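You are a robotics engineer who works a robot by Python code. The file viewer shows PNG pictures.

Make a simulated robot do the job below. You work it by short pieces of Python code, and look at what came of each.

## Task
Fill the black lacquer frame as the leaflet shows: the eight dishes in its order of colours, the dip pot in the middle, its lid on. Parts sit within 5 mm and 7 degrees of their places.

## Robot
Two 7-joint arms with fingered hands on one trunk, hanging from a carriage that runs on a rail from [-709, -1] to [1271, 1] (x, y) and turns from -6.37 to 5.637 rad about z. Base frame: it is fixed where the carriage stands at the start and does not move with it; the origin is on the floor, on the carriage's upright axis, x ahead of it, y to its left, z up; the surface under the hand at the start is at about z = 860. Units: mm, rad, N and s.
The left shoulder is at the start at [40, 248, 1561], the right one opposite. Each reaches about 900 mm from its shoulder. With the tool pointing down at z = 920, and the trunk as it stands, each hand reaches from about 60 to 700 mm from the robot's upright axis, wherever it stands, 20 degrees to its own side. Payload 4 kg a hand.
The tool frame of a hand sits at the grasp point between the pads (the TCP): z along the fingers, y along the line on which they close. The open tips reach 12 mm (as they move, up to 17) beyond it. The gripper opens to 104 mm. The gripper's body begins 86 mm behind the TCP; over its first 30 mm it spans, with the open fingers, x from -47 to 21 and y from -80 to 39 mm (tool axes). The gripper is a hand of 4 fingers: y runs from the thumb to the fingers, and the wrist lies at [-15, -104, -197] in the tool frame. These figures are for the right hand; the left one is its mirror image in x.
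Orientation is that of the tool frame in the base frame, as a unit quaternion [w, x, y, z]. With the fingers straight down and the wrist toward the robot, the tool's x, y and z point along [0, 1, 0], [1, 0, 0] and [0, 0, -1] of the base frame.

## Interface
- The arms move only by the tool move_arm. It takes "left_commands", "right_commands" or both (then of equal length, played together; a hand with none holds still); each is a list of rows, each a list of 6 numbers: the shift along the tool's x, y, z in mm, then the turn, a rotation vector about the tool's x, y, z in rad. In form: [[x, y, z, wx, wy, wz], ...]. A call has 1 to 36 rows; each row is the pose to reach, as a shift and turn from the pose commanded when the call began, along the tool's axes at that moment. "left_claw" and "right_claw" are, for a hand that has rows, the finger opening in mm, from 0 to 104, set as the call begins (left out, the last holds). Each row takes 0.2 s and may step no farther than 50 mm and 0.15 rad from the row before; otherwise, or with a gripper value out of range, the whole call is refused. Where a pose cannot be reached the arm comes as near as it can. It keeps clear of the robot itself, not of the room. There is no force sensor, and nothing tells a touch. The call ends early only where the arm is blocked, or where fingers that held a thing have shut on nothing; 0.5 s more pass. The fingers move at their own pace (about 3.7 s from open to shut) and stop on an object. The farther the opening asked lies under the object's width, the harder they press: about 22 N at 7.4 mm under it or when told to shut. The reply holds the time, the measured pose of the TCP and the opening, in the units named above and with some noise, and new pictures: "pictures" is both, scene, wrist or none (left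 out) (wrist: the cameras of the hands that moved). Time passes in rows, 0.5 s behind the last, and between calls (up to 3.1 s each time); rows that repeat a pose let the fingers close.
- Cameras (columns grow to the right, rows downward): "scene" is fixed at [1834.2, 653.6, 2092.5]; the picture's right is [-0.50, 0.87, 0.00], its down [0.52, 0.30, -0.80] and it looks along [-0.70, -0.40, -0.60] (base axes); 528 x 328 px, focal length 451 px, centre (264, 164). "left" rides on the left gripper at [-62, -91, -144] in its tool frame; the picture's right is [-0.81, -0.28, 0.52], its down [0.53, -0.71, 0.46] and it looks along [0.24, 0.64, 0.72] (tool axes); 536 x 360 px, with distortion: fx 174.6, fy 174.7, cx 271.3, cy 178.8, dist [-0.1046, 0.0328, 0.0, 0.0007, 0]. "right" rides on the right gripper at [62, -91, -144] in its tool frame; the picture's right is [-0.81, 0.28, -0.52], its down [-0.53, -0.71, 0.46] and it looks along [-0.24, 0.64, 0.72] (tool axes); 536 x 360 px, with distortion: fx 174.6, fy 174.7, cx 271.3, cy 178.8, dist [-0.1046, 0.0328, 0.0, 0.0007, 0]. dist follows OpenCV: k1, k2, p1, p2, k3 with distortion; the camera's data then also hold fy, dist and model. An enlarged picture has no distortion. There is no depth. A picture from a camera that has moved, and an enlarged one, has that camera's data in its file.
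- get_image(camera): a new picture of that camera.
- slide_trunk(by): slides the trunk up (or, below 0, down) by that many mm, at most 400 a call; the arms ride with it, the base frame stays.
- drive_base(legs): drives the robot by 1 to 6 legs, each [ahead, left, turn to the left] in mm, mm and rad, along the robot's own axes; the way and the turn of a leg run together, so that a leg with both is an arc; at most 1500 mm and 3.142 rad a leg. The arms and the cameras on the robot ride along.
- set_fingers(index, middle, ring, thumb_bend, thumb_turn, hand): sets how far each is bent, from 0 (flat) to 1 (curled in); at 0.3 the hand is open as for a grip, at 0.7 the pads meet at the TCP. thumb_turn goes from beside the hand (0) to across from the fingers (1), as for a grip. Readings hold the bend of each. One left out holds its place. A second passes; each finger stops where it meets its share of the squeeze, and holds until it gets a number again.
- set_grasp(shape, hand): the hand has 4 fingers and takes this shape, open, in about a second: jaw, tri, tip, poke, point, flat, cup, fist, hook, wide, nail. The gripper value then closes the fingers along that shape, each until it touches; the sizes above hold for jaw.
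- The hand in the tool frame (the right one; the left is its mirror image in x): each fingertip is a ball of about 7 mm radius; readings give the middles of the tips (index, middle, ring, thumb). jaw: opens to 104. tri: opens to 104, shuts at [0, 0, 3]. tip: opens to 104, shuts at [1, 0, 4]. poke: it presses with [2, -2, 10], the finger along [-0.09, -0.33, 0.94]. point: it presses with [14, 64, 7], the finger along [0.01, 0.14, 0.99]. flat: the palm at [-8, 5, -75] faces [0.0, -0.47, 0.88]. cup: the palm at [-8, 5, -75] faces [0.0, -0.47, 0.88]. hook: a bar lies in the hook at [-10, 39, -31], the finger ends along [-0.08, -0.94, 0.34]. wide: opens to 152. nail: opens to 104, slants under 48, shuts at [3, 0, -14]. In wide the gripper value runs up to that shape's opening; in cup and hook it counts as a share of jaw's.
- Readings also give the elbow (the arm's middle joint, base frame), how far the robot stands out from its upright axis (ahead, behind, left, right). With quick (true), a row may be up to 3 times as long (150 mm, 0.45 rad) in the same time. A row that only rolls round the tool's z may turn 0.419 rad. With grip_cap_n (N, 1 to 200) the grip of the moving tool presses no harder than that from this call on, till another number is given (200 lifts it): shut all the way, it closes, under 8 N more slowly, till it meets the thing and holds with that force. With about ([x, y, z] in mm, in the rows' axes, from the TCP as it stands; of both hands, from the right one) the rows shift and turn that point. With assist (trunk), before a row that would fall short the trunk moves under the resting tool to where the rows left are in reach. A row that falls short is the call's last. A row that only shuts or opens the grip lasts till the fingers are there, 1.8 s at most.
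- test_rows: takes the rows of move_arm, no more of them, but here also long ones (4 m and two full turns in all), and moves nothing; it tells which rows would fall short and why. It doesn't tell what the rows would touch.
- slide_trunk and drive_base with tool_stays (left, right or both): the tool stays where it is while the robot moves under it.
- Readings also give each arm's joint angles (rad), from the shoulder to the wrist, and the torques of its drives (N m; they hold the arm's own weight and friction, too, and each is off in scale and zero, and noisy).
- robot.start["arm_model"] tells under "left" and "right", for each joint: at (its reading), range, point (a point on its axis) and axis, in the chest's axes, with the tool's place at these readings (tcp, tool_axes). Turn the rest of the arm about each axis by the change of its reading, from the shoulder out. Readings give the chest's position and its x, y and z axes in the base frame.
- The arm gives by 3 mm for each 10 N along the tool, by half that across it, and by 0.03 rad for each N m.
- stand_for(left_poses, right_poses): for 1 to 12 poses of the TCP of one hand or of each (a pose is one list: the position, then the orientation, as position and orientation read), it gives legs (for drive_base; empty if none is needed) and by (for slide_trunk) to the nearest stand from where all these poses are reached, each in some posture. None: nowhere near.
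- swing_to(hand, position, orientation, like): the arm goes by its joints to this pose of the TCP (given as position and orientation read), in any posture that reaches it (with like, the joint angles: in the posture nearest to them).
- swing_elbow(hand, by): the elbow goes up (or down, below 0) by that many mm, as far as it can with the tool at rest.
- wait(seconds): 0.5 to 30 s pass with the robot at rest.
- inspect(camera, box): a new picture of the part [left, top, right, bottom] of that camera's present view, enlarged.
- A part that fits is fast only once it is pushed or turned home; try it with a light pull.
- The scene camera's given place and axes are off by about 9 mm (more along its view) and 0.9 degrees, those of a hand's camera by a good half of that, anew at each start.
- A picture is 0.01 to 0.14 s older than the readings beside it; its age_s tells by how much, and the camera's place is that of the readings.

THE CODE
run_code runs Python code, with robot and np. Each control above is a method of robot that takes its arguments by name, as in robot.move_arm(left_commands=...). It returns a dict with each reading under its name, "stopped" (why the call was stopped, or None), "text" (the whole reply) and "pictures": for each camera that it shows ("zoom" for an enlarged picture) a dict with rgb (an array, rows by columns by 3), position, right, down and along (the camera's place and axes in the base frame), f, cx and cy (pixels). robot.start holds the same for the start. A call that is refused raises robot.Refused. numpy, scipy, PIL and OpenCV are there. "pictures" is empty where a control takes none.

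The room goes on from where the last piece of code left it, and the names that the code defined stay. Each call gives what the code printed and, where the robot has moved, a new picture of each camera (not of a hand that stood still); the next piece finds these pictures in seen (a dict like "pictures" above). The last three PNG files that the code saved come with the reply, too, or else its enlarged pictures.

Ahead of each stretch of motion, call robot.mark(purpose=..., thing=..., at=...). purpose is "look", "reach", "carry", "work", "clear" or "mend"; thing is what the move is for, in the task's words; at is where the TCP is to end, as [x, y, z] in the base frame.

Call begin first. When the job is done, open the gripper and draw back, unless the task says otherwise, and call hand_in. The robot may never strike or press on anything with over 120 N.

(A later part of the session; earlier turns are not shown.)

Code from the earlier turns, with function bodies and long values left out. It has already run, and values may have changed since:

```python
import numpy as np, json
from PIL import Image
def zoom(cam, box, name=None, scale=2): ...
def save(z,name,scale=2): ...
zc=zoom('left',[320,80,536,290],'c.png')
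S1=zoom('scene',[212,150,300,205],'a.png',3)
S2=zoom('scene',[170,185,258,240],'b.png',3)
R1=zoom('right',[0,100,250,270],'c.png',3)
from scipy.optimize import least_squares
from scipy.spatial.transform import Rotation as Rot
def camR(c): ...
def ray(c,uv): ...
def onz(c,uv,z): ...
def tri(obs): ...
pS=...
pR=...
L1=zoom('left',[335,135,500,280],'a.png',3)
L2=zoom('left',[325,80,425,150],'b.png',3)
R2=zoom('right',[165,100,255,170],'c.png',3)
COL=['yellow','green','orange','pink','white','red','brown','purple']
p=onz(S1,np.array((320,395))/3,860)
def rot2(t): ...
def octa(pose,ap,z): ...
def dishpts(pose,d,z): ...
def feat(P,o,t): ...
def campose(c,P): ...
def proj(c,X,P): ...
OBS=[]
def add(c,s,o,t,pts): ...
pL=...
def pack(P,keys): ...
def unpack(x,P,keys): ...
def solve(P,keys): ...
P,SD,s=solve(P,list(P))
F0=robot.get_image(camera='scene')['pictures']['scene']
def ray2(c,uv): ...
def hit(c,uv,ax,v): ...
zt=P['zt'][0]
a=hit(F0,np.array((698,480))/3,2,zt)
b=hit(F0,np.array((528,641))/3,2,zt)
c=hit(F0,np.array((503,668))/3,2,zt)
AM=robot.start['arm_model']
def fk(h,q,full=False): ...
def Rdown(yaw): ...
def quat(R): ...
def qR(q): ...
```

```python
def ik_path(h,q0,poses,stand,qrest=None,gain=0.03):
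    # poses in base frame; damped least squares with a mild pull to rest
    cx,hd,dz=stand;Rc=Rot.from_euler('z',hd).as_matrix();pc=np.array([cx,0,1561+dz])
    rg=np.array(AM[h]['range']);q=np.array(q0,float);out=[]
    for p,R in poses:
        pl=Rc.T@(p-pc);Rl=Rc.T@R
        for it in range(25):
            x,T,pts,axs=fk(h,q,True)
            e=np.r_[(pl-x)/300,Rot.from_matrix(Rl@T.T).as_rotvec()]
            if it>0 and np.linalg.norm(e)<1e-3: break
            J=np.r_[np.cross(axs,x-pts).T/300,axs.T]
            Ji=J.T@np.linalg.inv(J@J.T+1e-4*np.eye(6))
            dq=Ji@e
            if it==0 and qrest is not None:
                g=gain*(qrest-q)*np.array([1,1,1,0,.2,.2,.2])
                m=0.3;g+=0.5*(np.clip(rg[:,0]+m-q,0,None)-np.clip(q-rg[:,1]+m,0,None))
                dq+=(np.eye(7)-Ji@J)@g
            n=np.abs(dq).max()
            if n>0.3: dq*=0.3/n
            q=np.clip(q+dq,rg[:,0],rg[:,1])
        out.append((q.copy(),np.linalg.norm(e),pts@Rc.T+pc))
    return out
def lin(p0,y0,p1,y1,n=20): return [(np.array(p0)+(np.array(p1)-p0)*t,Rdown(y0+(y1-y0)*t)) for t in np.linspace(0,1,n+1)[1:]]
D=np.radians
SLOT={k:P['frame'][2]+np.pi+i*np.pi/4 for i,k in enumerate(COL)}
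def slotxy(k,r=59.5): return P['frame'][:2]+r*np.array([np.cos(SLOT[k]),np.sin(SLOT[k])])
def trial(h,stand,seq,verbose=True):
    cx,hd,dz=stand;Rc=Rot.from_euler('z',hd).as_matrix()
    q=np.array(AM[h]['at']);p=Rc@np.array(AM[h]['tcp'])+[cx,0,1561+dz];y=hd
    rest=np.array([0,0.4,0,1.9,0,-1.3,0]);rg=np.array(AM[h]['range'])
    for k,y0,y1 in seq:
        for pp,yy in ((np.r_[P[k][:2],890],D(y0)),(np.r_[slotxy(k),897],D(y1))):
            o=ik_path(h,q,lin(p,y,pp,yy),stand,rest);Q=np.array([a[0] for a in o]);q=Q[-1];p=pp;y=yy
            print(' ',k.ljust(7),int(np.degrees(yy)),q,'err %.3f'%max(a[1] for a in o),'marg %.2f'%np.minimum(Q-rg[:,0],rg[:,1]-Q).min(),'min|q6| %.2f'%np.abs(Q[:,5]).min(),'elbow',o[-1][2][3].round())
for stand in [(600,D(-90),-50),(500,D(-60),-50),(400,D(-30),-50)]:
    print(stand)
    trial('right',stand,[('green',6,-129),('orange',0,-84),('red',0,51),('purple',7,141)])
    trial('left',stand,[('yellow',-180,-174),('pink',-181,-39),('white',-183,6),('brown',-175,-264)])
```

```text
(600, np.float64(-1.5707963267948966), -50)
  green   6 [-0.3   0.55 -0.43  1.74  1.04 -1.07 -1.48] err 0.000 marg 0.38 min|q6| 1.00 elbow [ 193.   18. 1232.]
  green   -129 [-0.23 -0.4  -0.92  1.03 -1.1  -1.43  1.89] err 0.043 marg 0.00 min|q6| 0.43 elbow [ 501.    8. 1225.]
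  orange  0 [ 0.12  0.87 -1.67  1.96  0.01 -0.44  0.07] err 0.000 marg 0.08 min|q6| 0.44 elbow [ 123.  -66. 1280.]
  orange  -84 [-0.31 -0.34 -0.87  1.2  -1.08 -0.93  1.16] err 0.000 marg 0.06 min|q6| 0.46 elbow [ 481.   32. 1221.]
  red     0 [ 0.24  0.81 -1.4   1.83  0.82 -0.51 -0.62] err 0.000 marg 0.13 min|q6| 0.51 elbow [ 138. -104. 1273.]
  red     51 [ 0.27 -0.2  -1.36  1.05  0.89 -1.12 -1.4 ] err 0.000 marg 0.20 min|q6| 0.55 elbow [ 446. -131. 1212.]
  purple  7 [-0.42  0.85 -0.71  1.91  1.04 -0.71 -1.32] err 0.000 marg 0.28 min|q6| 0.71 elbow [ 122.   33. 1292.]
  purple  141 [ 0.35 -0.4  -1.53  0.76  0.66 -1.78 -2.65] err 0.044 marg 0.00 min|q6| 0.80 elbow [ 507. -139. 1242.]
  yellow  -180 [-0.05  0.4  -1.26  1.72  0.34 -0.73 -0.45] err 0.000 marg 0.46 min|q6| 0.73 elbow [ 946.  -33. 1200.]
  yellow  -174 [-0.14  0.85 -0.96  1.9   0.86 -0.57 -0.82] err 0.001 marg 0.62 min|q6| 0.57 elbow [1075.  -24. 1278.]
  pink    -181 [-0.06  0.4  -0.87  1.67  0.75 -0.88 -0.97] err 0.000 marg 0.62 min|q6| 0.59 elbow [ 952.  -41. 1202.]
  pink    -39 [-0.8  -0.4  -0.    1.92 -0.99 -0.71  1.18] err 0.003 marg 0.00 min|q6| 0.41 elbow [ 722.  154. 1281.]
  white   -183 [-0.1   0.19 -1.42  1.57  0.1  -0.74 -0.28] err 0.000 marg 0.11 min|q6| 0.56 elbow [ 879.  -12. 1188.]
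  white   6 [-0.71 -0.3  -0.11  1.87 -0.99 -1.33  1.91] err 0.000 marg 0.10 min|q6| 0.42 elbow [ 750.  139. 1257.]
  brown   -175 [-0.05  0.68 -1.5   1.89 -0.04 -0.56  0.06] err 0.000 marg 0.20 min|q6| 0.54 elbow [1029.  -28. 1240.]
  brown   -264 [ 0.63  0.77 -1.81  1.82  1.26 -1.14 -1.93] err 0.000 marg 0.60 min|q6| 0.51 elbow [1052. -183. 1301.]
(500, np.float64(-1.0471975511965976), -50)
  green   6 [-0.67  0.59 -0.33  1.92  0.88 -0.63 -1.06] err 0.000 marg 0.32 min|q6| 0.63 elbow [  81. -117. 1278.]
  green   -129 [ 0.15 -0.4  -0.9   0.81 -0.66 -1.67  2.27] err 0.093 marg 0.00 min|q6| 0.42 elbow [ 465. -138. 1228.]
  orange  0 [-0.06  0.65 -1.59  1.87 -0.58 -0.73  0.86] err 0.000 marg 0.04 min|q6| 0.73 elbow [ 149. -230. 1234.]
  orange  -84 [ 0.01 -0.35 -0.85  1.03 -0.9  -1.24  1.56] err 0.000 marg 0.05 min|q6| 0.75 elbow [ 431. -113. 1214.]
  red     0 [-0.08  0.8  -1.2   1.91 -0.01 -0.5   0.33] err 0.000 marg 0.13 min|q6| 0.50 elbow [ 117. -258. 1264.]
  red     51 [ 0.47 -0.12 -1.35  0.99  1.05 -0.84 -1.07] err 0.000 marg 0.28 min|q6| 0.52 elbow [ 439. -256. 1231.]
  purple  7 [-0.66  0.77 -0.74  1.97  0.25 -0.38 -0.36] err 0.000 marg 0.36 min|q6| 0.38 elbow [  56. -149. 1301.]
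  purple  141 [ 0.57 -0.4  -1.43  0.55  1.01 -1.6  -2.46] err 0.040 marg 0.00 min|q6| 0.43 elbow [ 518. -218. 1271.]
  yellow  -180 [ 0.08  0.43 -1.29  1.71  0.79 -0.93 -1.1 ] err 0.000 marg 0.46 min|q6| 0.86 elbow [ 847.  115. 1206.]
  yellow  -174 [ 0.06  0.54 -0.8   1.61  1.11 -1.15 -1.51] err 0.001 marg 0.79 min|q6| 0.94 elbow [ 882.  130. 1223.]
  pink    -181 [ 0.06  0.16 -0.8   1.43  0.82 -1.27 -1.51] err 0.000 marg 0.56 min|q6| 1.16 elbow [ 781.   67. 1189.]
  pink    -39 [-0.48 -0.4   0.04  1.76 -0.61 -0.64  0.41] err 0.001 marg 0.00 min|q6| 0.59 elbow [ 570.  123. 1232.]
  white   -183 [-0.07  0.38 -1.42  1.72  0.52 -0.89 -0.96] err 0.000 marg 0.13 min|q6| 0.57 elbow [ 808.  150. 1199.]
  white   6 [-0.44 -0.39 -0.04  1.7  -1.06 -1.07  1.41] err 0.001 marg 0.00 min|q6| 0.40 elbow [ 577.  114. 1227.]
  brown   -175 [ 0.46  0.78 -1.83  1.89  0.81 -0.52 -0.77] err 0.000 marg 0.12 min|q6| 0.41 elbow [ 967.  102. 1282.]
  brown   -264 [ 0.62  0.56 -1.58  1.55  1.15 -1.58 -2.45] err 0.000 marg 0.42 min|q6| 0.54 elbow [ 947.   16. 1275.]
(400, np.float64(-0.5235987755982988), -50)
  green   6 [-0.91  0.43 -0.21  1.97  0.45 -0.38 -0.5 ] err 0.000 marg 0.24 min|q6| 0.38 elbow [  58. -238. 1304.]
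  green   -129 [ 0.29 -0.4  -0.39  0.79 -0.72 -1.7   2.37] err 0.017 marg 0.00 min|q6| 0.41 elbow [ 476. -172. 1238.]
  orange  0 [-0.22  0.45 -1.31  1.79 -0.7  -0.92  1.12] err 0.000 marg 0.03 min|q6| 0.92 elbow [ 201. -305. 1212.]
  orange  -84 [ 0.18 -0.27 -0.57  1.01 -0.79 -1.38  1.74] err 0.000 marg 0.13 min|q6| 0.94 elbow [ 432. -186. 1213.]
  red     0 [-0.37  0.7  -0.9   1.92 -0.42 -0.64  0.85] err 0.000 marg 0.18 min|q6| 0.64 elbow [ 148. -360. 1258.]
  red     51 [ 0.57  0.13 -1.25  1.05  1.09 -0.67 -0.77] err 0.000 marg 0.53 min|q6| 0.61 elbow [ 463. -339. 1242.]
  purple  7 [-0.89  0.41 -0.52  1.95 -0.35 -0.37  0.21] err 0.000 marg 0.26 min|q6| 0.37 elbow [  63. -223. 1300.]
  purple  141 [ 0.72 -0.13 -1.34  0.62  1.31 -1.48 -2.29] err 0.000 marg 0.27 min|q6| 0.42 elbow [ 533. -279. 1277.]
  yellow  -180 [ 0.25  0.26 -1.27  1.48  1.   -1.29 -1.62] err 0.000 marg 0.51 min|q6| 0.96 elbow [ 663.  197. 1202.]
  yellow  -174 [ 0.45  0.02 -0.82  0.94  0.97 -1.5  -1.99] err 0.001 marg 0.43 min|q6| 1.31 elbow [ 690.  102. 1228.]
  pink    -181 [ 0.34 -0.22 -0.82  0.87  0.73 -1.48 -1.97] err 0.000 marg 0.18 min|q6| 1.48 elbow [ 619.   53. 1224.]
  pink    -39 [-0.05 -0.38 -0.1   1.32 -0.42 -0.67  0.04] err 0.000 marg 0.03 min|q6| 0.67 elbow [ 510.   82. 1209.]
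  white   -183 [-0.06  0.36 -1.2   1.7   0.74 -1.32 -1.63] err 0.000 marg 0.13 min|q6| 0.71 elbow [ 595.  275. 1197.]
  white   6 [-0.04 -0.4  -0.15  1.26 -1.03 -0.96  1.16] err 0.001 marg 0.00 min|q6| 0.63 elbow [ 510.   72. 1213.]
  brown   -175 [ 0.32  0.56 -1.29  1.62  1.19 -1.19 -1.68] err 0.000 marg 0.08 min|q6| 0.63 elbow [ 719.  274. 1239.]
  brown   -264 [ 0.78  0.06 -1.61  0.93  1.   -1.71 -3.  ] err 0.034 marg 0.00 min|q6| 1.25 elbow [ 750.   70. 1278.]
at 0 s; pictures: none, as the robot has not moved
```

```python
def Ry(t): return Rot.from_euler('y',t).as_matrix()
def aik(h,p,R,stand,phi):
    cx,hd,dz=stand;Rc=Rot.from_euler('z',hd).as_matrix();pc=np.array([cx,0,1561+dz]);s=1 if h=='left' else -1
    pl=Rc.T@(p-pc);Rl=Rc.T@R
    x0,T0,pts,_=fk(h,np.zeros(7),True)
    W=pl+Rl@T0.T@(pts[5]-x0);S=pts[1]
    u=pts[3]-S;v=pts[5]-pts[3];a=np.linalg.norm(u);b=np.linalg.norm(v);d=np.linalg.norm(W-S)
    c=(d*d-a*a-b*b)/(2*a*b)
    if abs(c)>1: return None,None
    q4=np.arccos(c)+np.arccos(u@v/a/b)
    w0=u+Ry(-q4)@v;n0=w0/np.linalg.norm(w0);e0=u-n0*(u@n0);e0/=np.linalg.norm(e0)
    n=(W-S)/d;ref=np.array([-np.cos(phi),s*np.sin(phi),-0.5]);e=ref-n*(ref@n);e/=np.linalg.norm(e)
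    Rs=np.c_[n,e,np.cross(n,e)]@np.c_[n0,e0,np.cross(n0,e0)].T
    a1,a2,a3=Rot.from_matrix(Rs).as_euler('YXZ')
    Rw=(Rs@Ry(-q4)).T@Rl@T0.T
    b1,b2,b3=Rot.from_matrix(Rw).as_euler('ZYZ')
    return np.array([-a1,s*a2,s*a3,q4,s*b1,-b2,s*b3]),Rc@(S+Rs@u)+pc
q,_=aik('right',np.array([461,-350,1182.]),Rdown(0),(0,0,0),0.3);print(q,fk('right',q)[0])
SEQ={'right':[('green',6,-129),('orange',0,-84),('red',0,51),('purple',7,141)],'left':[('yellow',-180,-174),('pink',-181,-39),('white',-183,6),('brown',-175,-264)]}
def trial(h,stand,seq,phi,verbose=True):
    rg=np.array(AM[h]['range']);ms=[]
    for k,y0,y1 in seq:
        p0=np.r_[P[k][:2],890];p1=np.r_[slotxy(k),897];up=np.array([0,0,55])
        poses=[(p0,Rdown(D(y0)))]+lin(p0+up,D(y0),p1+up,D(y1),16)+[(p1,Rdown(D(y1)))]
        o=[aik(h,p,R,stand,phi) for p,R in poses]
        if any(a[0] is None for a in o): ms.append(-9);continue
        Q=np.unwrap(np.array([a[0] for a in o]),axis=0);m=np.minimum(Q-rg[:,0],rg[:,1]-Q).min(0)
        ms.append(min(m.min(),np.abs(Q[:,5]).min()))
        if verbose: print(' ',k.ljust(7),Q[0],Q[-1],'marg %.2f j%d'%(m.min(),m.argmin()+1),'q6 %.2f'%np.abs(Q[:,5]).min(),o[0][1].round(),o[-1][1].round())
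    return np.array(ms)
for hd in (-90,-70,-50):
  for cx in (500,600,700,800):
    for dz in (0,-100,-170):
        st=(cx,D(hd),dz)
        print(hd,cx,dz,*[trial(h,st,SEQ[h],phi,False) for phi in (0.5,1.0) for h in SEQ])
```

```text
[-0.18  0.54  0.11  2.13  0.46 -1.28  0.21] [ 460.99 -349.9  -379.03]
-90 500 0 [-9 -9 -9 -9] [0.49 0.34 0.21 0.15] [-9 -9 -9 -9] [0.58 0.45 0.33 0.35]
-90 500 -100 [-0.39 -0.24 -0.32 -9.  ] [ 0.23  0.18  0.04 -0.08] [-0.31 -0.13 -0.21 -9.  ] [0.23 0.18 0.13 0.16]
-90 500 -170 [-0.35 -0.24 -0.33 -0.5 ] [ 0.02 -0.04 -0.05 -0.25] [-0.24 -0.12 -0.17 -0.41] [ 0.02 -0.04 -0.04 -0.06]
-90 600 0 [-0.12 -0.   -0.08 -9.  ] [0.44 0.45 0.3  0.13] [-0.03  0.12  0.04 -9.  ] [0.6  0.56 0.16 0.31]
-90 600 -100 [-0.04  0.05 -0.03 -0.19] [ 0.26  0.23  0.08 -0.12] [ 0.09  0.2   0.15 -0.21] [ 0.26  0.23 -0.08  0.11]
-90 600 -170 [-0.07 -0.02 -0.08 -0.37] [ 0.06  0.01 -0.08 -0.3 ] [ 0.07 -0.02  0.13 -0.4 ] [ 0.06  0.01 -0.26 -0.03]
-90 700 0 [ 0.17  0.18  0.19 -0.21] [0.23 0.31 0.06 0.13] [ 0.32  0.39  0.36 -0.02] [0.39 0.42 0.05 0.28]
-90 700 -100 [ 0.21 -0.03  0.2  -0.31] [ 0.28  0.34 -0.01 -0.12] [ 0.24  0.11  0.32 -0.31] [ 0.34  0.2  -0.21  0.06]
-90 700 -170 [ 0.03 -0.17  0.08 -0.45] [ 0.14  0.17 -0.15 -0.31] [ 0.03 -0.13  0.11 -0.5 ] [ 0.14  0.04 -0.4  -0.08]
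-90 800 0 [ 0.4   0.12  0.4  -0.33] [-0.04  0.08 -9.    0.18] [ 0.39  0.17  0.61 -0.04] [ 0.07  0.22 -9.    0.29]
-90 800 -100 [ 0.21 -0.1   0.19 -0.44] [ 0.03  0.11 -0.16 -0.09] [ 0.21 -0.21  0.32 -0.33] [ 0.17  0.12 -0.26  0.05]
-90 800 -170 [-0.01 -0.23  0.02 -0.56] [ 0.03  0.1  -0.17 -0.27] [-0.01 -0.46  0.13 -0.53] [ 0.18 -0.02 -0.44 -0.1 ]
-70 500 0 [-9.  -0.2 -9.  -9. ] [ 0.51  0.46  0.31 -0.01] [-9.   -0.12 -9.   -9.  ] [0.7  0.59 0.34 0.12]
-70 500 -100 [-0.22 -0.11 -0.1  -0.29] [ 0.37  0.29  0.17 -0.28] [-0.08  0.05  0.08 -0.18] [ 0.37  0.29  0.11 -0.1 ]
-70 500 -170 [-0.25 -0.15 -0.15 -0.31] [ 0.18  0.09 -0.   -0.48] [-0.07  0.04  0.09 -0.25] [ 0.18  0.09 -0.07 -0.25]
-70 600 0 [ 0.02  0.12  0.13 -0.05] [ 0.35  0.3   0.29 -0.01] [0.16 0.26 0.29 0.08] [0.53 0.5  0.22 0.1 ]
-70 600 -100 [ 0.05 -0.01  0.14 -0.22] [ 0.39  0.33  0.19 -0.28] [ 0.05  0.2   0.22 -0.21] [ 0.42  0.33 -0.03 -0.13]
-70 600 -170 [-0.02 -0.13  0.01 -0.4 ] [ 0.24  0.14  0.05 -0.48] [-0.09 -0.02  0.01 -0.39] [ 0.24  0.14 -0.21 -0.28]
-70 700 0 [ 0.22 -0.02  0.27  0.  ] [0.15 0.11 0.05 0.04] [0.23 0.05 0.39 0.02] [0.28 0.27 0.14 0.11]
-70 700 -100 [ 0.02 -0.3   0.09 -0.27] [ 0.21  0.15  0.15 -0.24] [-0.07 -0.09  0.09 -0.28] [ 0.36  0.36 -0.1  -0.14]
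-70 700 -170 [-0.1  -0.53 -0.02 -0.46] [ 0.2   0.13  0.03 -0.43] [-0.26 -0.42 -0.11 -0.52] [ 0.31  0.21 -0.27 -0.3 ]
-70 800 0 [ 0.09 -0.15  0.16 -0.03] [-0.13 -0.13 -9.    0.1 ] [ 0.06 -2.7   0.15 -0.05] [-0.05 -0.04 -9.    0.16]
-70 800 -100 [-0.13 -0.45 -0.04 -0.26] [-0.02 -0.06 -0.14 -0.15] [-0.29 -2.74 -0.21 -0.43] [ 0.09  0.1  -0.12 -0.1 ]
-70 800 -170 [-0.28 -0.65 -0.14 -0.45] [-0.   -0.07 -0.09 -0.33] [-0.51 -1.   -0.39 -0.57] [ 0.1   0.11 -0.26 -0.27]
-50 500 0 [-0.07  0.04  0.12 -0.1 ] [ 0.38  0.22  0.43 -0.22] [ 0.05  0.18  0.27 -0.04] [0.58 0.4  0.43 0.  ]
-50 500 -100 [-0.02  0.06  0.14 -0.15] [ 0.26  0.26  0.26 -0.33] [-0.07  0.28  0.22 -0.05] [ 0.53  0.46  0.18 -0.26]
-50 500 -170 [-0.07  0.01  0.   -0.33] [ 0.11  0.19  0.05 -0.53] [-0.24  0.09  0.   -0.21] [ 0.35  0.28  0.01 -0.42]
-50 600 0 [ 0.06  0.1   0.19 -0.02] [ 0.26  0.09  0.29 -0.09] [0.09 0.41 0.16 0.12] [ 0.42  0.24  0.34 -0.01]
-50 600 -100 [-0.18 -0.09 -0.02 -0.3 ] [ 0.3   0.13  0.3  -0.31] [-0.27  0.25  0.12 -0.2 ] [ 0.49  0.34  0.1  -0.28]
-50 600 -170 [-0.34 -0.21 -0.17 -0.52] [ 0.14  0.11  0.18 -0.5 ] [-0.56  0.03 -0.11 -0.57] [ 0.39  0.29 -0.06 -0.46]
-50 700 0 [-0.08 -0.25 -0.02 -0.18] [ 0.1  -0.07  0.09  0.03] [-2.97  0.3   0.05 -2.91] [0.21 0.04 0.17 0.02]
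-50 700 -100 [-0.35 -0.37 -0.29 -0.48] [ 0.17 -0.01  0.21 -0.25] [-2.93  0.1  -0.34 -2.86] [ 0.3   0.15  0.07 -0.26]
-50 700 -170 [-0.55 -0.59 -0.48 -0.68] [ 0.17 -0.02  0.18 -0.42] [-2.87 -0.01 -0.7  -2.79] [ 0.3   0.16 -0.07 -0.44]
-50 800 0 [-2.64 -2.5  -0.14 -0.23] [-0.16 -9.   -9.   -0.04] [-2.96  0.2  -2.66 -2.93] [-0.11 -9.   -9.    0.07]
-50 800 -100 [-2.61 -2.52 -0.41 -0.49] [-0.   -0.18 -0.03 -0.15] [-2.92 -0.03 -2.73 -2.89] [ 0.08 -0.07  0.01 -0.19]
-50 800 -170 [-2.56 -0.85 -0.55 -0.59] [ 0.03 -0.16  0.04 -0.32] [-2.88 -0.19 -2.75 -2.84] [ 0.1  -0.04 -0.06 -0.37]
at 0 s; pictures: none, as the robot has not moved
```

```python
r=robot.get_image(camera='scene');print(r['text'][:1500]); print([k for k in r])
st=(630,D(-72),0)
for phi in (0.6,1.1):
    for h in SEQ: print(h,phi);trial(h,st,SEQ[h],phi)
def yaw_of(R): return np.arctan2(R[1,1],R[0,1])
def path(p0,R0,segs):
    """segs: (pos, yaw_change, rows, overlap). Smooth overlapping segments; ends exactly tool-down."""
    y0=yaw_of(R0);tilt=Rot.from_matrix(Rdown(y0).T@R0).as_rotvec()
    t0=0;items=[];pp=np.array(p0,float)
    for pos,dy,n,ov in segs:
        t0-=ov;items.append((t0,n,np.array(pos,float)-pp,dy));pp=np.array(pos,float);t0+=n
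    N=int(np.ceil(max(a+b for a,b,_,_ in items)));out=[]
    def prof(u,n):
        u=np.clip(u,0,1);a=min(0.5,3.0/n);v=1/(1-a)
        return v*u*u/(2*a) if u<a else (1-v*(1-u)**2/(2*a) if u>1-a else v*(u-a/2))
    for i in range(1,N+1):
        p=np.array(p0,float);y=y0
        for a,n,d,dy in items: s=prof((i-a)/n,n);p=p+d*s;y+=dy*s
        out.append((p,Rdown(y)@Rot.from_rotvec(tilt*(1-i/N)).as_matrix()))
    return out
def torows(p0,R0,poses): return [[*map(float,R0.T@(p-p0)),*map(float,Rot.from_matrix(R0.T@R).as_rotvec())] for p,R in poses]
LAST=robot.start
def pose(h,r=None):
    r=r or LAST
    return np.array(r[h+'_position'],float),qR(r[h+'_orientation'])
pl,Rl=pose('left');pr,Rr=pose('right')
rl=torows(pl,Rl,path(pl,Rl,[((130,20,1010),D(-90),14,0)]))
rr=torows(pr,Rr,path(pr,Rr,[((170,-235,1182),D(35),11,0),((170,-235,1030),0,10,7)]))
print(len(rl),len(rr))
print(robot.test_rows(left_commands=rl,right_commands=rr)['text'])
```

```text
taken
['stopped', 'text', 'taken', 'pictures']
right 0.6
  green   [-0.63  0.52 -0.14  1.65  1.22 -0.86 -1.69] [-0.19 -0.28 -0.79  1.09 -0.97 -1.45  2.07] marg 0.13 j2 q6 0.47 [ 213.  -28. 1313.] [ 499.  -45. 1256.]
  orange  [-0.89  0.47 -0.49  1.76  0.79 -0.35 -1.32] [-0.26 -0.18 -0.79  1.23 -1.02 -0.99  1.43] marg 0.17 j1 q6 0.35 [ 212.   46. 1354.] [ 463.  -34. 1250.]
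  red     [-0.65  0.45 -0.33  1.74  0.95 -0.67 -1.37] [-0.09 -0.18 -0.7   1.16  0.49 -1.17 -1.64] marg 0.22 j2 q6 0.67 [ 233.   -7. 1307.] [ 478.  -85. 1244.]
  purple  [-0.87  0.51 -0.19  1.75  1.2  -0.68 -1.77] [-0.02 -0.35 -0.71  0.92 -0.12 -1.78 -2.87] marg 0.04 j6 q6 0.68 [ 199.   28. 1354.] [ 535.  -91. 1262.]
left 0.6
  yellow  [-0.38 -0.06 -0.81  1.37  0.36 -0.9  -1.36] [-0.28  0.21 -0.55  1.56  0.72 -1.07 -1.5 ] marg 0.34 j2 q6 0.90 [ 808.  119. 1253.] [ 909.  114. 1245.]
  pink    [-0.1  -0.09 -0.67  1.23  0.56 -1.06 -1.49] [-0.4   0.16 -0.65  1.6  -0.83 -1.1   1.58] marg 0.31 j2 q6 0.68 [ 830.   30. 1239.] [ 879.  146. 1253.]
  white   [-0.48 -0.14 -0.94  1.23  0.17 -0.75 -1.26] [-0.32  0.09 -0.67  1.52 -0.7  -1.57  2.18] marg 0.26 j2 q6 0.55 [ 771.  142. 1271.] [ 863.  118. 1245.]
  brown   [-0.58  0.2  -0.74  1.63  0.46 -0.81 -1.39] [-0.19  0.08 -0.62  1.44  0.21 -1.83 -2.72] marg 0.02 j6 q6 0.81 [ 873.  203. 1280.] [ 874.   75. 1237.]
right 1.1
  green   [-0.48  0.85 -0.53  1.65  1.46 -0.54 -1.58] [ 0.01 -0.14 -1.12  1.09 -0.59 -1.6   2.23] marg 0.25 j6 q6 0.35 [ 160. -110. 1348.] [ 480. -107. 1244.]
  orange  [-0.56  0.77 -0.99  1.76 -0.2  -0.21  0.04] [-0.04 -0.03 -1.12  1.23 -0.74 -1.18  1.6 ] marg 0.37 j2 q6 0.21 [ 172.  -65. 1340.] [ 441. -104. 1237.]
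  red     [-0.42  0.77 -0.75  1.74  0.91 -0.39 -0.96] [ 0.11 -0.02 -1.06  1.16  0.77 -1.03 -1.42] marg 0.39 j2 q6 0.39 [ 182. -104. 1325.] [ 452. -152. 1240.]
  purple  [-0.65  0.89 -0.65  1.75  1.34 -0.31 -1.53] [ 0.15 -0.22 -1.07  0.92  0.33 -1.76 -2.67] marg 0.06 j6 q6 0.31 [ 143.  -80. 1372.] [ 516. -143. 1256.]
left 1.1
  yellow  [-0.14  0.1  -1.14  1.37  0.49 -0.79 -1.04] [-0.05  0.45 -0.93  1.56  0.91 -0.85 -1.26] marg 0.50 j2 q6 0.79 [ 872.   71. 1237.] [ 992.   71. 1257.]
  pink    [ 0.11  0.09 -1.04  1.23  0.8  -0.9  -1.26] [-0.14  0.38 -1.02  1.6  -0.6  -1.3   1.83] marg 0.49 j2 q6 0.70 [ 896.   -8. 1239.] [ 962.   95. 1251.]
  white   [-0.27 -0.03 -1.25  1.23  0.26 -0.7  -0.93] [-0.08  0.3  -1.04  1.52 -0.34 -1.71  2.44] marg 0.15 j6 q6 0.68 [ 818.   99. 1246.] [ 942.   70. 1243.]
  brown   [-0.3   0.41 -1.12  1.63  0.47 -0.67 -0.97] [ 0.03  0.29 -0.99  1.44  0.61 -1.72 -2.46] marg 0.16 j6 q6 0.67 [ 951.  146. 1262.] [ 952.   33. 1243.]
14 14
right hand would fall short: row 7, 8 (row 7: joint 4 at its end (1 is at the shoulder); short by 33.0 mm and 0.052 rad; another posture of the arm reaches the last pose; with assist the robot looks for a place from which the rows are in reach)
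left fingertips at the last pose, as now bent (base frame): [[124.0, -38.0, 1006.0], [141.0, -39.0, 1005.0], [158.0, -40.0, 1009.0], [130.0, 79.0, 1007.0]]
right fingertips at the last pose, as now bent (base frame): [[213.0, -197.0, 1027.0], [223.0, -211.0, 1026.0], [233.0, -225.0, 1030.0], [120.0, -269.0, 1029.0]]
at 0 s; pictures: scene
```

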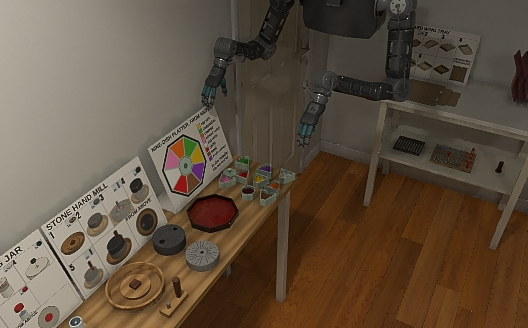

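```python
W1=zoom('right',[90,230,290,360],'a.png',2);W1['cam']='right'
W2=zoom('left',[430,230,536,310],'b.png',2);W2['cam']='left'
rl=torows(pl,Rl,path(pl,Rl,[((135,-10,1010),D(-100),16,0)]))
rr=torows(pr,Rr,path(pr,Rr,[((461,-280,1182),0,6,0),((155,-235,1020),D(10),16,6)]))
print(len(rl),len(rr))
print(robot.test_rows(left_commands=rl,right_commands=rr)['text'])
```

```text
16 16
every row is in reach
left fingertips at the last pose, as now bent (base frame): [[119.0, -66.0, 1006.0], [135.0, -70.0, 1005.0], [152.0, -74.0, 1009.0], [145.0, 48.0, 1007.0]]
right fingertips at the last pose, as now bent (base frame): [[210.0, -219.0, 1018.0], [214.0, -236.0, 1017.0], [216.0, -253.0, 1021.0], [95.0, -246.0, 1019.0]]
at 0 s; pictures: scene, a.png, b.png
```

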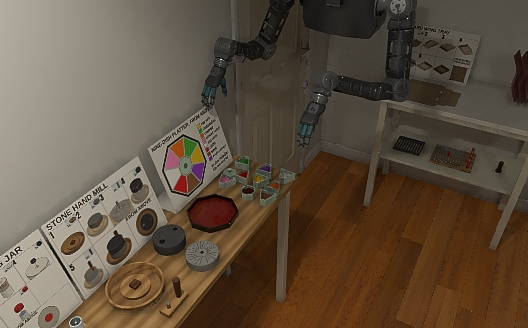

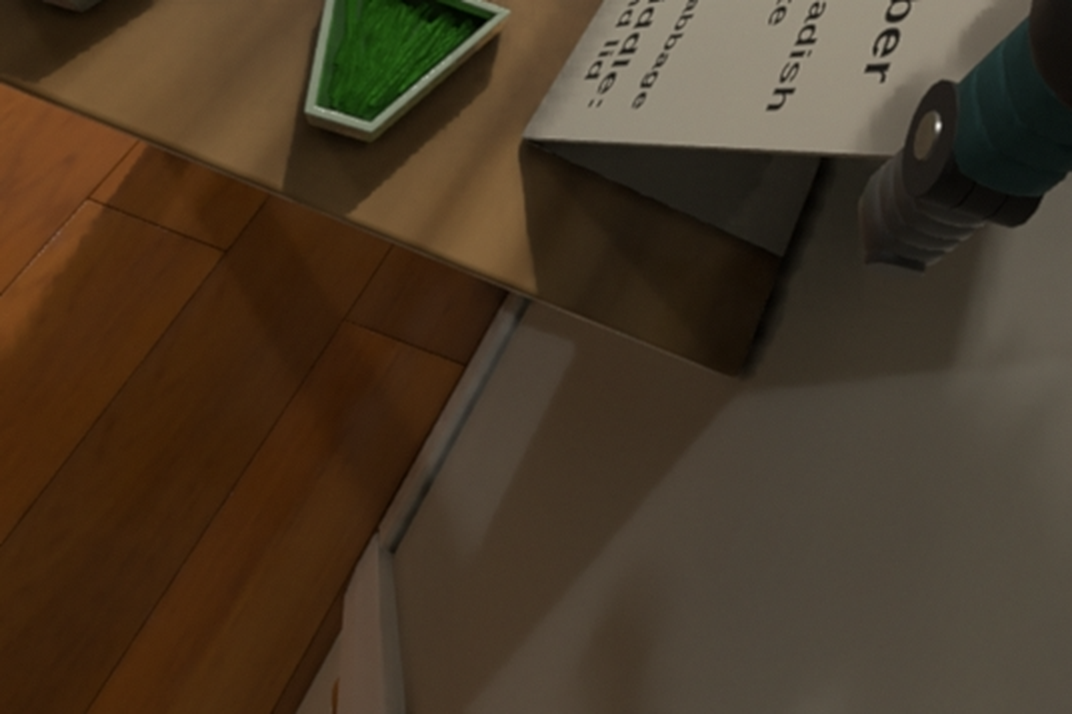

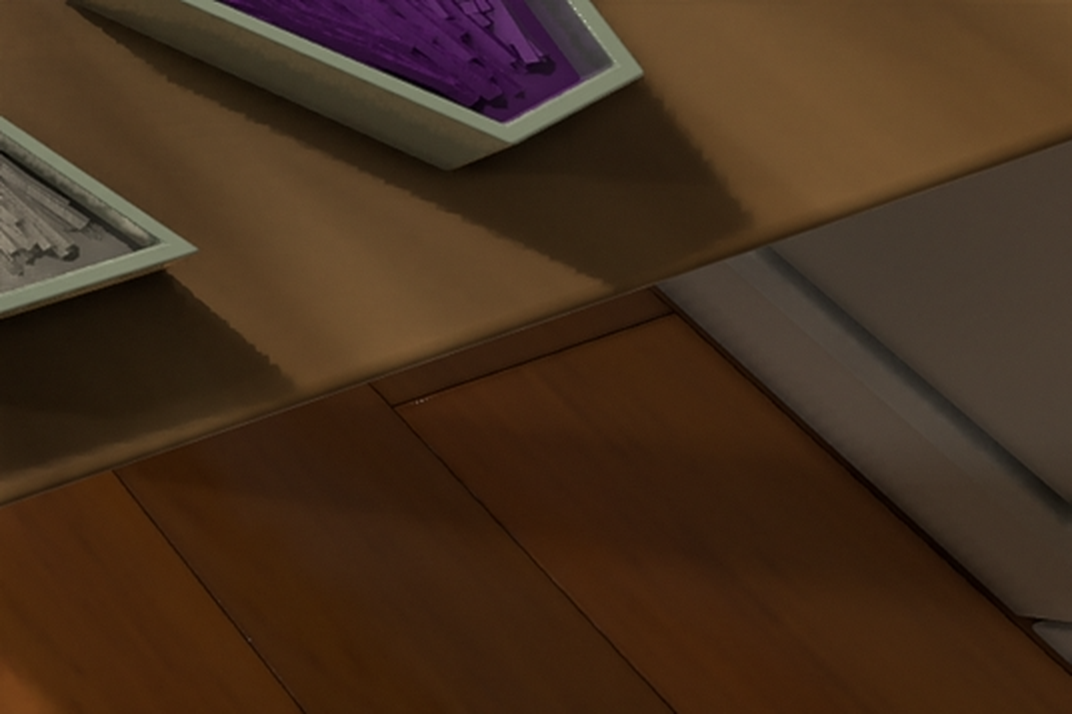

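```python
print(hit(W1,np.array((742,378))/2,2,zt),hit(W1,np.array((523,139))/2,2,zt),hit(W1,np.array((508,292))/2,2,0),hit(W1,np.array((376,532))/2,2,0),hit(W1,np.array((344,595))/2,2,0))
print(hit(W2,np.array((658,287))/2,2,0),hit(W2,np.array((1015,612))/2,2,0))
```

```text
[ 383.11 -449.36  863.31] [ 431.99 -312.36  863.31] [ 401.04 -437.07    0.  ] [ 181.38 -438.7     0.  ] [ 133.85 -441.35    0.  ]
[ 338.99 -439.08    0.  ] [ 188.14 -439.27    0.  ]
at 0 s; pictures: none, as the robot has not moved
```

```python
def show(r,hs=('left','right')):
    print('t',r['clock'],'stopped',r['stopped'],'base',r['robot x, y, heading'],'chest',r['chest position'],'out',r['stands out'])
    for h in hs:
        p,R=pose(h,r);y=yaw_of(R)
        print(h,p,'yaw %.2f'%np.degrees(y),'tilt',np.degrees(Rot.from_matrix(Rdown(y).T@R).as_rotvec()[:2]),'gap',r[h+'_finger_gap'],'q',r[h+'_joint angles'],'elbow',r[h+'_elbow'])
        print('    tips',r[h+'_fingertips'],'tau',r[h+'_joint torques'])
LOG=[]
def go(left=None,right=None,test=False,**kw):
    global LAST
    rows={}
    for h,s in (('left',left),('right',right)):
        if s is not None:
            p,R=pose(h);rows[h]=torows(p,R,path(p,R,s))
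    n=max(len(v) for v in rows.values())
    a={h+'_commands':v+[v[-1]]*(n-len(v)) for h,v in rows.items()}
    t=robot.test_rows(**a)['text']
    if test or not t.startswith('every row'):
        print(n,'rows:',t)
        if test: return
        raise RuntimeError('not in reach')
    LAST=robot.move_arm(**a,**kw);LOG.append(LAST);show(LAST,list(rows))
    if LAST['stopped']: raise RuntimeError(LAST['stopped'])
    return LAST
robot.mark(purpose='reach',thing='egg yolk dish (yellow)',at=[523,-119,897])
go(left=[((350,60,1090),D(-45),9,0)],right=[((461,-240,1182),0,7,0),((320,-240,1105),0,8,6)])
```

```text
t 2.2 stopped None base [-2.1, -0.3, -0.001] chest [-0.6, 0.9, 1560.5] out [424.0, 203.0, 492.0, 376.0]
left [ 349.    60.9 1090.1] yaw -45.08 tilt [0.12 0.3 ] gap 103.6 q [-0.017, 0.595, -0.757, 2.128, 0.325, -1.031, 0.129] elbow [56.6, 412.7, 1277.6]
    tips [[-5.4, 58.0, 3.6], [11.2, 59.4, 3.7], [28.9, 59.9, -0.4], [0.1, -59.4, 2.4]] tau [6.44, 2.01, 3.42, 7.37, -0.04, 0.78, -0.1]
right [ 318.4 -240.  1105. ] yaw 0.00 tilt [-0.16  0.  ] gap 103.6 q [-0.668, 0.215, -0.047, 2.372, 0.01, -1.051, 0.215] elbow [-133.7, -315.8, 1292.6]
    tips [[5.7, 58.5, 3.0], [-10.6, 59.2, 3.6], [-28.2, 58.8, 0.4], [-0.4, -58.8, 0.9]] tau [-0.92, 3.01, 0.65, 8.6, -0.04, 0.87, 0.02]
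at 2 s; pictures: scene, right, left
```

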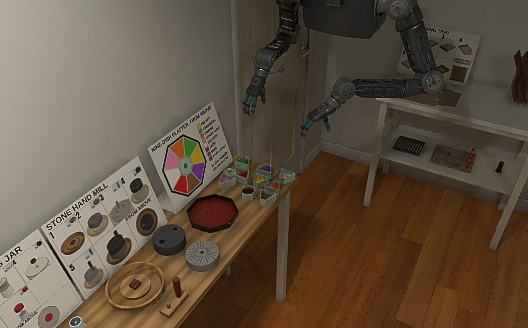

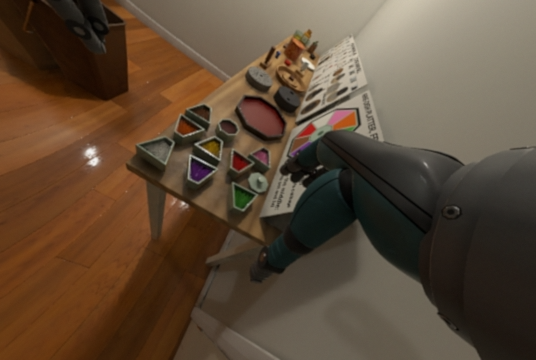

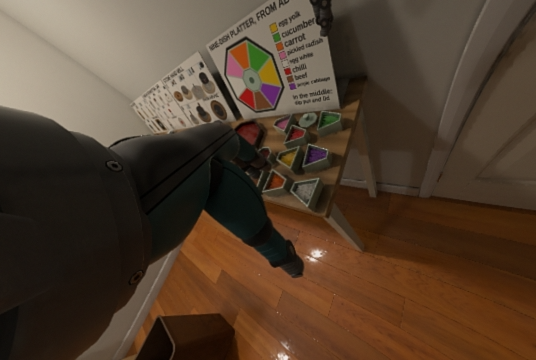

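```python
from scipy.ndimage import map_coordinates, gaussian_filter, gaussian_filter1d
from PIL import ImageDraw
P['wall']=np.array([3.0,3.0])
ALL=COL+['pot','lid','frame']
STATE={k:k for k in ALL}      # object -> pose key
KIND={k:'table' for k in ALL} # pose key -> table / frame / free / pot
PRIOR={'scene':(np.zeros(6),np.array([5,5,9,9,9,9.])),'left':(np.zeros(6),np.array([3,3,3,6,6,6.])),'right':(np.zeros(6),np.array([3,3,3,6,6,6.]))}
def rv(v):
    t=np.sqrt(v@v)
    K=np.array([[0,-v[2],v[1]],[v[2],0,-v[0]],[-v[1],v[0],0]])
    if t<1e-9: return np.eye(3)+K
    return np.eye(3)+np.sin(t)/t*K+(1-np.cos(t))/t/t*K@K
def campose(c,P):
    if '_R' not in c: c['_R']=camR(c)
    e=P[c['cam']];R=c['_R'];p=c['position']+R@e[:3];R=R@rv(e[3:]/1000)
    if c.get('view'): v=P[c['view']];p=p+v[:3];R=rv(v[3:]/1000)@R
    return p,R
def objT(P,key):
    v=P[key];k=KIND[key];R=rv(np.array([0,0,v[2]]));z=P['zt'][0]
    if k=='frame': z+=P['framed'][3]
    if k=='free': z=v[3];R=rv(np.array([v[4],v[5],0]))@R
    return np.array([v[0],v[1],z]),R
def shape(P,o):
    O=lambda ap: octa((0,0,0),ap,0)[:,:2]
    if o in COL:
        wi,wo,L,H=P['dish'];t=P['wall'][0];s=(wo-wi)/2/L;k=t*np.sqrt(1+s*s)
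        return np.array([[-L/2,wi/2],[-L/2,-wi/2],[L/2,-wo/2],[L/2,wo/2]]),np.array([[-L/2+t,wi/2+s*t-k],[-L/2+t,-(wi/2+s*t-k)],[L/2-t,-(wo/2-s*t-k)],[L/2-t,wo/2-s*t-k]]),H
    if o=='pot': return O(P['potd'][0]),O(P['potd'][0]-P['wall'][1]),P['potd'][1]
    if o=='frame': return O(P['framed'][0]),O(P['framed'][1]),P['framed'][2]
    if o=='lid': return O(P['lidd'][0]),O(9),P['lidd'][1]
def verts(P,o,key):
    a,b,H=shape(P,o);p,R=objT(P,key);n=len(a)
    V=np.r_[np.c_[a,np.full(n,H)],np.c_[b,np.full(n,H)],np.c_[a,np.zeros(n)]]
    return (V@R.T+p).reshape(3,n,3)   # outer top, inner top, outer bottom
def hidden(c,X,o):
    cp,_=campose(c,P);h=np.zeros(len(X),bool)
    for o2,key in c['state'].items():
        if o2==o or key is None or o2=='frame': continue
        a,b,H=shape(P,o2);p,R=objT(P,key);x=(X-p)@R;d=(cp-X)@R
        e=np.roll(a,-1,0)-a;n=np.c_[e[:,1],-e[:,0],np.zeros(len(a))];n/=np.linalg.norm(n,axis=1)[:,None]
        off=np.r_[(n[:,:2]*a).sum(1)+0.6,H-0.4,0];n=np.r_[n,[[0,0,1],[0,0,-1]]]
        num=off-x@n.T;den=d@n.T;t=num/np.where(np.abs(den)<1e-9,1e-9,den)
        t0=np.where(den<0,t,0).max(1).clip(0);t1=np.where(den>0,t,1).min(1);h|=t0<t1
    for A,B,rad in c.get('caps',[]):
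        S=A+np.linspace(0,1,12)[:,None]*(B-A);d=cp-X;L=np.linalg.norm(d,axis=1);d/=L[:,None]
        w=S[None]-X[:,None];t=np.clip((w*d[:,None]).sum(2),0,L[:,None]);h|=(np.linalg.norm(w-t[...,None]*d[:,None],axis=2)<rad).any(1)
    return h
def handcaps(r):
    out=[]
    for h,s in (('left',-1),('right',1)):
        p,R=pose(h,r);T=np.array(r[h+'_fingertips']);W=lambda v:p+R@np.array(v,float)
        for i in range(3):
            k=[T[i][0],max(T[i][1]+10,35),-35];out+=[(W(T[i]),W(k),9),(W(k),W([T[i][0],25,-80]),11)]
        k=[0,min(T[3][1]-8,-32),-25];out+=[(W(T[3]),W(k),9),(W(k),W([0,-40,-80]),12),(W([-15*s,10,-90]),W([-15*s,-50,-130]),30)]
    return out
def measure(c,objs,wmm=3.0):
    if '_im' not in c: c['_im']=gaussian_filter(c['rgb'].astype(float),(0.7,0.7,0))
    im=c['_im'];Hh,Ww=im.shape[:2];cp,Rc=campose(c,P);M=c.setdefault('M',{})
    for o in objs:
        key=c['state'].get(o);M.pop(o,None)
        if key is None: continue
        V=verts(P,o,key);n=V.shape[1];res=[]
        if (((V[0]-cp)@Rc)[:,2]<20).any(): continue
        for i in range(n):
            j=(i+1)%n;e=V[0,j]-V[0,i];Le=np.linalg.norm(e);out=np.array([e[1],-e[0],0])/Le;near=(cp-V[0,i])@out>0
            if o=='frame': groups=[[(1,0)]] if near else [[(0,0)]]
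            elif o=='lid': groups=[[(0,-1)]]
            else: groups=[[(0,-1),(1,1)]]
            for g in groups:
                ring0=g[-1][0];A,B=V[ring0,i],V[ring0,j];m=max(5,int(np.linalg.norm(B-A)/2.5));X0=A+np.linspace(.08,.92,m)[:,None]*(B-A)
                maps=[];ok=np.ones(m,bool)
                for ring,pol in g:
                    a,b=V[ring,i],V[ring,j];X=a+np.outer((X0-a)@(b-a)/((b-a)@(b-a)),b-a);u=proj(c,X,P)
                    t=u[-1]-u[0];t/=np.linalg.norm(t);nn=np.array([t[1],-t[0]]);sc=(proj(c,X[m//2]+out,P)[0]-u[m//2])@nn
                    if sc<0: nn=-nn;sc=-sc
                    if not maps: w=max(2.5,wmm*sc);offs=np.arange(-int(w*4)-8,int(w*4)+9)/4
                    ok&=(u[:,0]>4)&(u[:,0]<Ww-4)&(u[:,1]>4)&(u[:,1]<Hh-4)
                    if ok.sum()<3: break
                    ok&=~hidden(c,X,o)
                    pts=u[:,None]+offs[None,:,None]*nn
                    I=sum(np.stack([map_coordinates(im[...,ch],[pts[...,1]-.5+dt*t[1],pts[...,0]-.5+dt*t[0]],order=1,mode='nearest') for ch in range(3)],-1) for dt in (-1.5,0,1.5))/3
                    G=gaussian_filter1d(I,2,axis=1,order=1)*4
                    S=np.linalg.norm(G,axis=2) if pol==0 else np.clip(pol*(G[...,1]+G[...,2])/2,0,None)
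                    maps.append((ring,u,nn,S))
                if ok.sum()<3: continue
                Ssum=sum(np.sqrt(S) for _,_,_,S in maps)*ok[:,None];best=(-1,)
                K=len(offs);tt=np.linspace(-1,1,m);base=np.arange(8,K-8)
                for sl in np.arange(-int(w*2),int(w*2)+1):
                    idx=np.clip(base[None]+np.round(sl*tt).astype(int)[:,None],0,K-1);tot=np.take_along_axis(Ssum,idx,1).sum(0)*(1-0.15*(offs[base]/w)**2);k=tot.argmax()
                    if tot[k]>best[0]: best=(tot[k],idx[:,k])
                for ring,u,nn,S in maps:
                    for a in np.where(ok)[0]:
                        k0=best[1][a];lo=max(k0-6,0);hi=min(k0+7,K);k=lo+S[a,lo:hi].argmax()
                        if k in (lo,hi-1) or S[a,k]<3.0: continue
                        y0,y1,y2=S[a,k-1:k+2];dk=0.5*(y0-y2)/(y0-2*y1+y2-1e-9)
                        res.append((ring,i,*(u[a]+nn*(offs[k]+dk/4))))
        if res: M[o]=np.array(res)
def edge_res(c,Q,o):
    m=c['M'][o];V=verts(Q,o,c['state'][o]);n=V.shape[1];U=proj(c,V.reshape(-1,3),Q).reshape(3,n,2)
    r=m[:,0].astype(int);i=m[:,1].astype(int);a=U[r,i];t=U[r,(i+1)%n]-a;t/=np.linalg.norm(t,axis=1)[:,None];d=m[:,2:]-a
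    return d[:,0]*t[:,1]-d[:,1]*t[:,0]
def fit(pics,keys,corners=False,extra=None):
    global P,SD
    from scipy.sparse import lil_matrix
    keys=list(dict.fromkeys(keys));blocks=[]
    for c in pics:
        for o in c.get('M',{}):
            dep={c['cam'],c.get('view'),c['state'][o],'zt','framed'}|({'dish','wall'} if o in COL else {'potd','wall'} if o=='pot' else {'lidd'} if o=='lid' else set())
            blocks.append((dep,lambda Q,c=c,o=o:edge_res(c,Q,o),True))
    if corners: blocks.append((set(ALL)|{'scene','left','right','zt','dish','potd','framed','lidd','v0left','v0right'},lambda Q:np.concatenate([(proj(c,feat(Q,o,t)[i],Q)[0]-uv)/0.7 for c,o,t,i,uv in OBS if t!='top']),False))
    for k in keys:
        if k in PRIOR: blocks.append(({k},lambda Q,k=k:(Q[k]-PRIOR[k][0])/PRIOR[k][1],False))
    if extra: blocks.append((set(keys),extra,False))
    idx={};n=0
    for k in keys: idx[k]=n;n+=len(P[k])
    for it in range(6):
        A=np.eye(n)*1e-6;b=np.zeros(n)
        for dep,f,rob in blocks:
            r0=f(P);cols=[];J=[]
            for k in keys:
                if k in dep:
                    for j in range(len(P[k])):
                        Q=dict(P);v=P[k].astype(float).copy();v[j]+=1e-4;Q[k]=v;J.append((f(Q)-r0)/1e-4);cols.append(idx[k]+j)
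            if not cols: continue
            J=np.array(J).T;w=(1/(1+(r0/0.8)**2))/1.5**2 if rob else np.ones(len(r0))
            if rob and it==0: w=(1/(1+(r0/4)**2))/1.5**2
            A[np.ix_(cols,cols)]+=J.T@(J*w[:,None]);b[cols]-=J.T@(w*r0)
        dx=np.linalg.solve(A,b);P=unpack(pack(P,keys)+dx,P,keys)
        if it>1 and np.abs(dx).max()<0.01: break
    SD=unpack(np.sqrt(np.diag(np.linalg.inv(A))),P,keys)
def overlay(c,name,s=2,objs=None):
    im=Image.fromarray(c['rgb']).resize((c['rgb'].shape[1]*s,c['rgb'].shape[0]*s),Image.LANCZOS);d=ImageDraw.Draw(im);cp,Rc=campose(c,P)
    for o,key in c['state'].items():
        if key is None or (objs and o not in objs): continue
        V=verts(P,o,key)
        if (((V[0]-cp)@Rc)[:,2]<20).any(): continue
        for ring in (0,1):
            u=proj(c,V[ring],P)*s-.5;d.line([tuple(x) for x in np.r_[u,u[:1]]],fill=(0,255,255),width=1)
        for m in c.get('M',{}).get(o,[]): x,y=m[2:]*s-.5;d.ellipse([x-1,y-1,x+1,y+1],fill=(255,0,255))
    im.save(name)
def newview(h,name=None):
    name=name or 'v%d%s'%(len(LOG),h)
    if name not in P: P[name]=np.zeros(6);PRIOR[name]=(np.zeros(6),np.array([.8,.8,.8,2.5,2.5,2.5]))
    return name
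def fullcam(cam):
    c0=robot.start['pictures'][cam];c={k:v for k,v in c0.items() if k in ('position','right','down','along','f','cx','cy','dist')};c['cam']=cam
    if cam!='scene':
        p0,R0=pose(cam,robot.start);p,R=pose(cam);T=R@R0.T
        c['position']=p+T@(c0['position']-p0)
        for k in ('right','down','along'): c[k]=T@c0[k]
    return c
def shot(cam,what,margin=8):
    X=np.concatenate([verts(P,o,STATE[o]).reshape(-1,3) if isinstance(o,str) else np.atleast_2d(o) for o in what])
    u=proj(fullcam(cam),X,P);W,H=(528,328) if cam=='scene' else (536,360)
    lo=np.clip(u.min(0)-margin,0,[W-20,H-20]);hi=np.clip(u.max(0)+margin,lo+20,[W,H])
    c=robot.inspect(camera=cam,box=[int(lo[0]),int(lo[1]),int(hi[0]),int(hi[1])])['pictures']['zoom']
    c['cam']=cam;c['state']=dict(STATE);c['caps']=handcaps(LAST);c['read']=LAST
    if cam!='scene': c['view']=newview(cam)
    return c
PICS=[S1,S2,R1,R2,L1,L2,zc]
for c in PICS:
    c['state']=dict(STATE)
    if c['cam']!='scene': c['view']=newview(c['cam'],'v0'+c['cam'])
new=[shot('right',COL+['pot','lid']),shot('right',['frame']),shot('left',COL+['lid'])];PICS+=new
GEO=['scene','left','right','zt','dish','potd','framed','lidd','wall']
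def views(pics): return [c['view'] for c in pics if c.get('view')]
import time;t0=time.time()
for w in (3,1.5):
    for c in PICS: measure(c,ALL,w)
    fit(PICS,GEO+ALL+views(PICS),corners=True)
print(time.time()-t0)
def rep(keys):
    for k in dict.fromkeys(keys): print(k,P[k],'+-',SD[k],('yaw %.2f'%np.degrees(P[k][2])) if k in KIND else '')
rep(GEO+ALL+views(PICS))
for c in PICS: print(c['cam'],{o:round(float(np.median(np.abs(edge_res(c,P,o)))),2) for o in c['M']})
overlay(new[0],'a.png');overlay(new[2],'b.png');overlay(S1,'c.png')
```

```text
5.5153069496154785
scene [-2.09 -1.8  -9.09  5.71  4.03  3.92] +- [3.65 2.35 5.95 0.71 1.86 1.49] 
left [-2.61  3.34 -1.15 -2.1  -7.23 -7.6 ] +- [1.58 1.54 1.74 2.1  2.09 2.34] 
right [-3.63  0.58 -0.44 -3.82 -3.5  -2.33] +- [1.86 1.84 1.86 2.11 2.04 2.33] 
zt [862.47] +- [2.5] 
dish [24.19 72.4  58.26 32.41] +- [0.14 0.27 0.21 0.2 ] 
potd [29.39 32.44] +- [0.11 0.21] 
framed [96.72 90.18 22.26  6.85] +- [0.33 0.31 0.21 0.41] 
lidd [28.85  8.48 25.86] +- [0.12 0.26 0.52] 
wall [3.03 2.94] +- [0.03 0.09] 
yellow [ 521.78 -116.95   -3.14] +- [1.53 1.52 0.  ] yaw -180.05
green [ 435.16 -242.92    0.1 ] +- [1.62 1.78 0.  ] yaw 5.99
orange [521.6  -39.01  -0.  ] +- [1.45 1.39 0.  ] yaw -0.02
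pink [ 597.03 -242.53    3.12] +- [1.76 1.8  0.  ] yaw 178.93
white [438.73 -32.95   3.09] +- [1.39 1.37 0.  ] yaw 177.04
red [ 521.34 -194.95    0.  ] +- [1.61 1.68 0.  ] yaw 0.17
brown [605.22 -36.26  -3.06] +- [1.56 1.43 0.  ] yaw -175.11
purple [ 436.65 -128.2     0.12] +- [1.48 1.53 0.  ] yaw 6.97
pot [ 611.33 -117.      0.01] +- [1.64 1.55 0.01] yaw 0.42
lid [ 520.18 -268.79    0.  ] +- [1.71 1.85 0.01] yaw 0.17
frame [ 779.88 -181.65    0.11] +- [2.02 1.79 0.  ] yaw 6.44
v0right [ 0.01  0.22 -0.29  0.39 -0.73  0.2 ] +- [0.63 0.66 0.62 1.8  1.75 1.72] 
v0left [-0.56 -0.24  0.55  0.6  -1.16  0.59] +- [0.74 0.73 0.63 1.81 1.77 1.74] 
v1right [-0.13 -0.02  0.16 -0.4   1.69  0.03] +- [0.63 0.64 0.62 1.79 1.74 1.72] 
v1left [ 0.63  0.08 -0.5   0.01  0.65  1.13] +- [0.74 0.74 0.63 1.81 1.78 1.74] 
scene {'yellow': 0.07, 'green': 0.07, 'orange': 0.06, 'pink': 0.13, 'white': 0.08, 'red': 0.09, 'brown': 0.06, 'purple': 0.07, 'pot': 0.09, 'lid': 0.13, 'frame': 0.05}
scene {'pot': 0.09, 'frame': 0.09}
right {'yellow': 0.11, 'green': 0.07, 'orange': 0.14, 'pink': 0.24, 'white': 0.1, 'red': 0.2, 'brown': 0.23, 'purple': 0.07, 'pot': 0.29, 'lid': 0.15, 'frame': 0.76}
right {'pot': 0.35, 'frame': 0.19}
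left {'yellow': 0.09, 'green': 0.19, 'orange': 0.08, 'pink': 0.16, 'white': 0.11, 'red': 0.1, 'brown': 0.06, 'purple': 0.16, 'pot': 0.09, 'lid': 0.2, 'frame': 0.37}
left {'frame': 0.1}
left {'yellow': 0.04, 'green': 0.07, 'orange': 0.14, 'pink': 0.1, 'white': 0.11, 'red': 0.1, 'brown': 0.2, 'purple': 0.09, 'pot': 0.24, 'lid': 0.11, 'frame': 0.13}
right {'yellow': 0.1, 'green': 0.14, 'orange': 0.16, 'pink': 0.25, 'white': 0.12, 'red': 0.18, 'brown': 0.16, 'purple': 0.12, 'pot': 0.29, 'lid': 0.12, 'frame': 0.52}
right {'yellow': 0.38, 'pot': 0.2, 'frame': 0.2}
left {'yellow': 0.07, 'green': 0.08, 'orange': 0.05, 'pink': 0.19, 'white': 0.11, 'red': 0.1, 'brown': 0.17, 'purple': 0.1, 'pot': 0.17, 'lid': 0.08, 'frame': 0.19}
at 2 s; pictures: a.png, b.png, c.png
```

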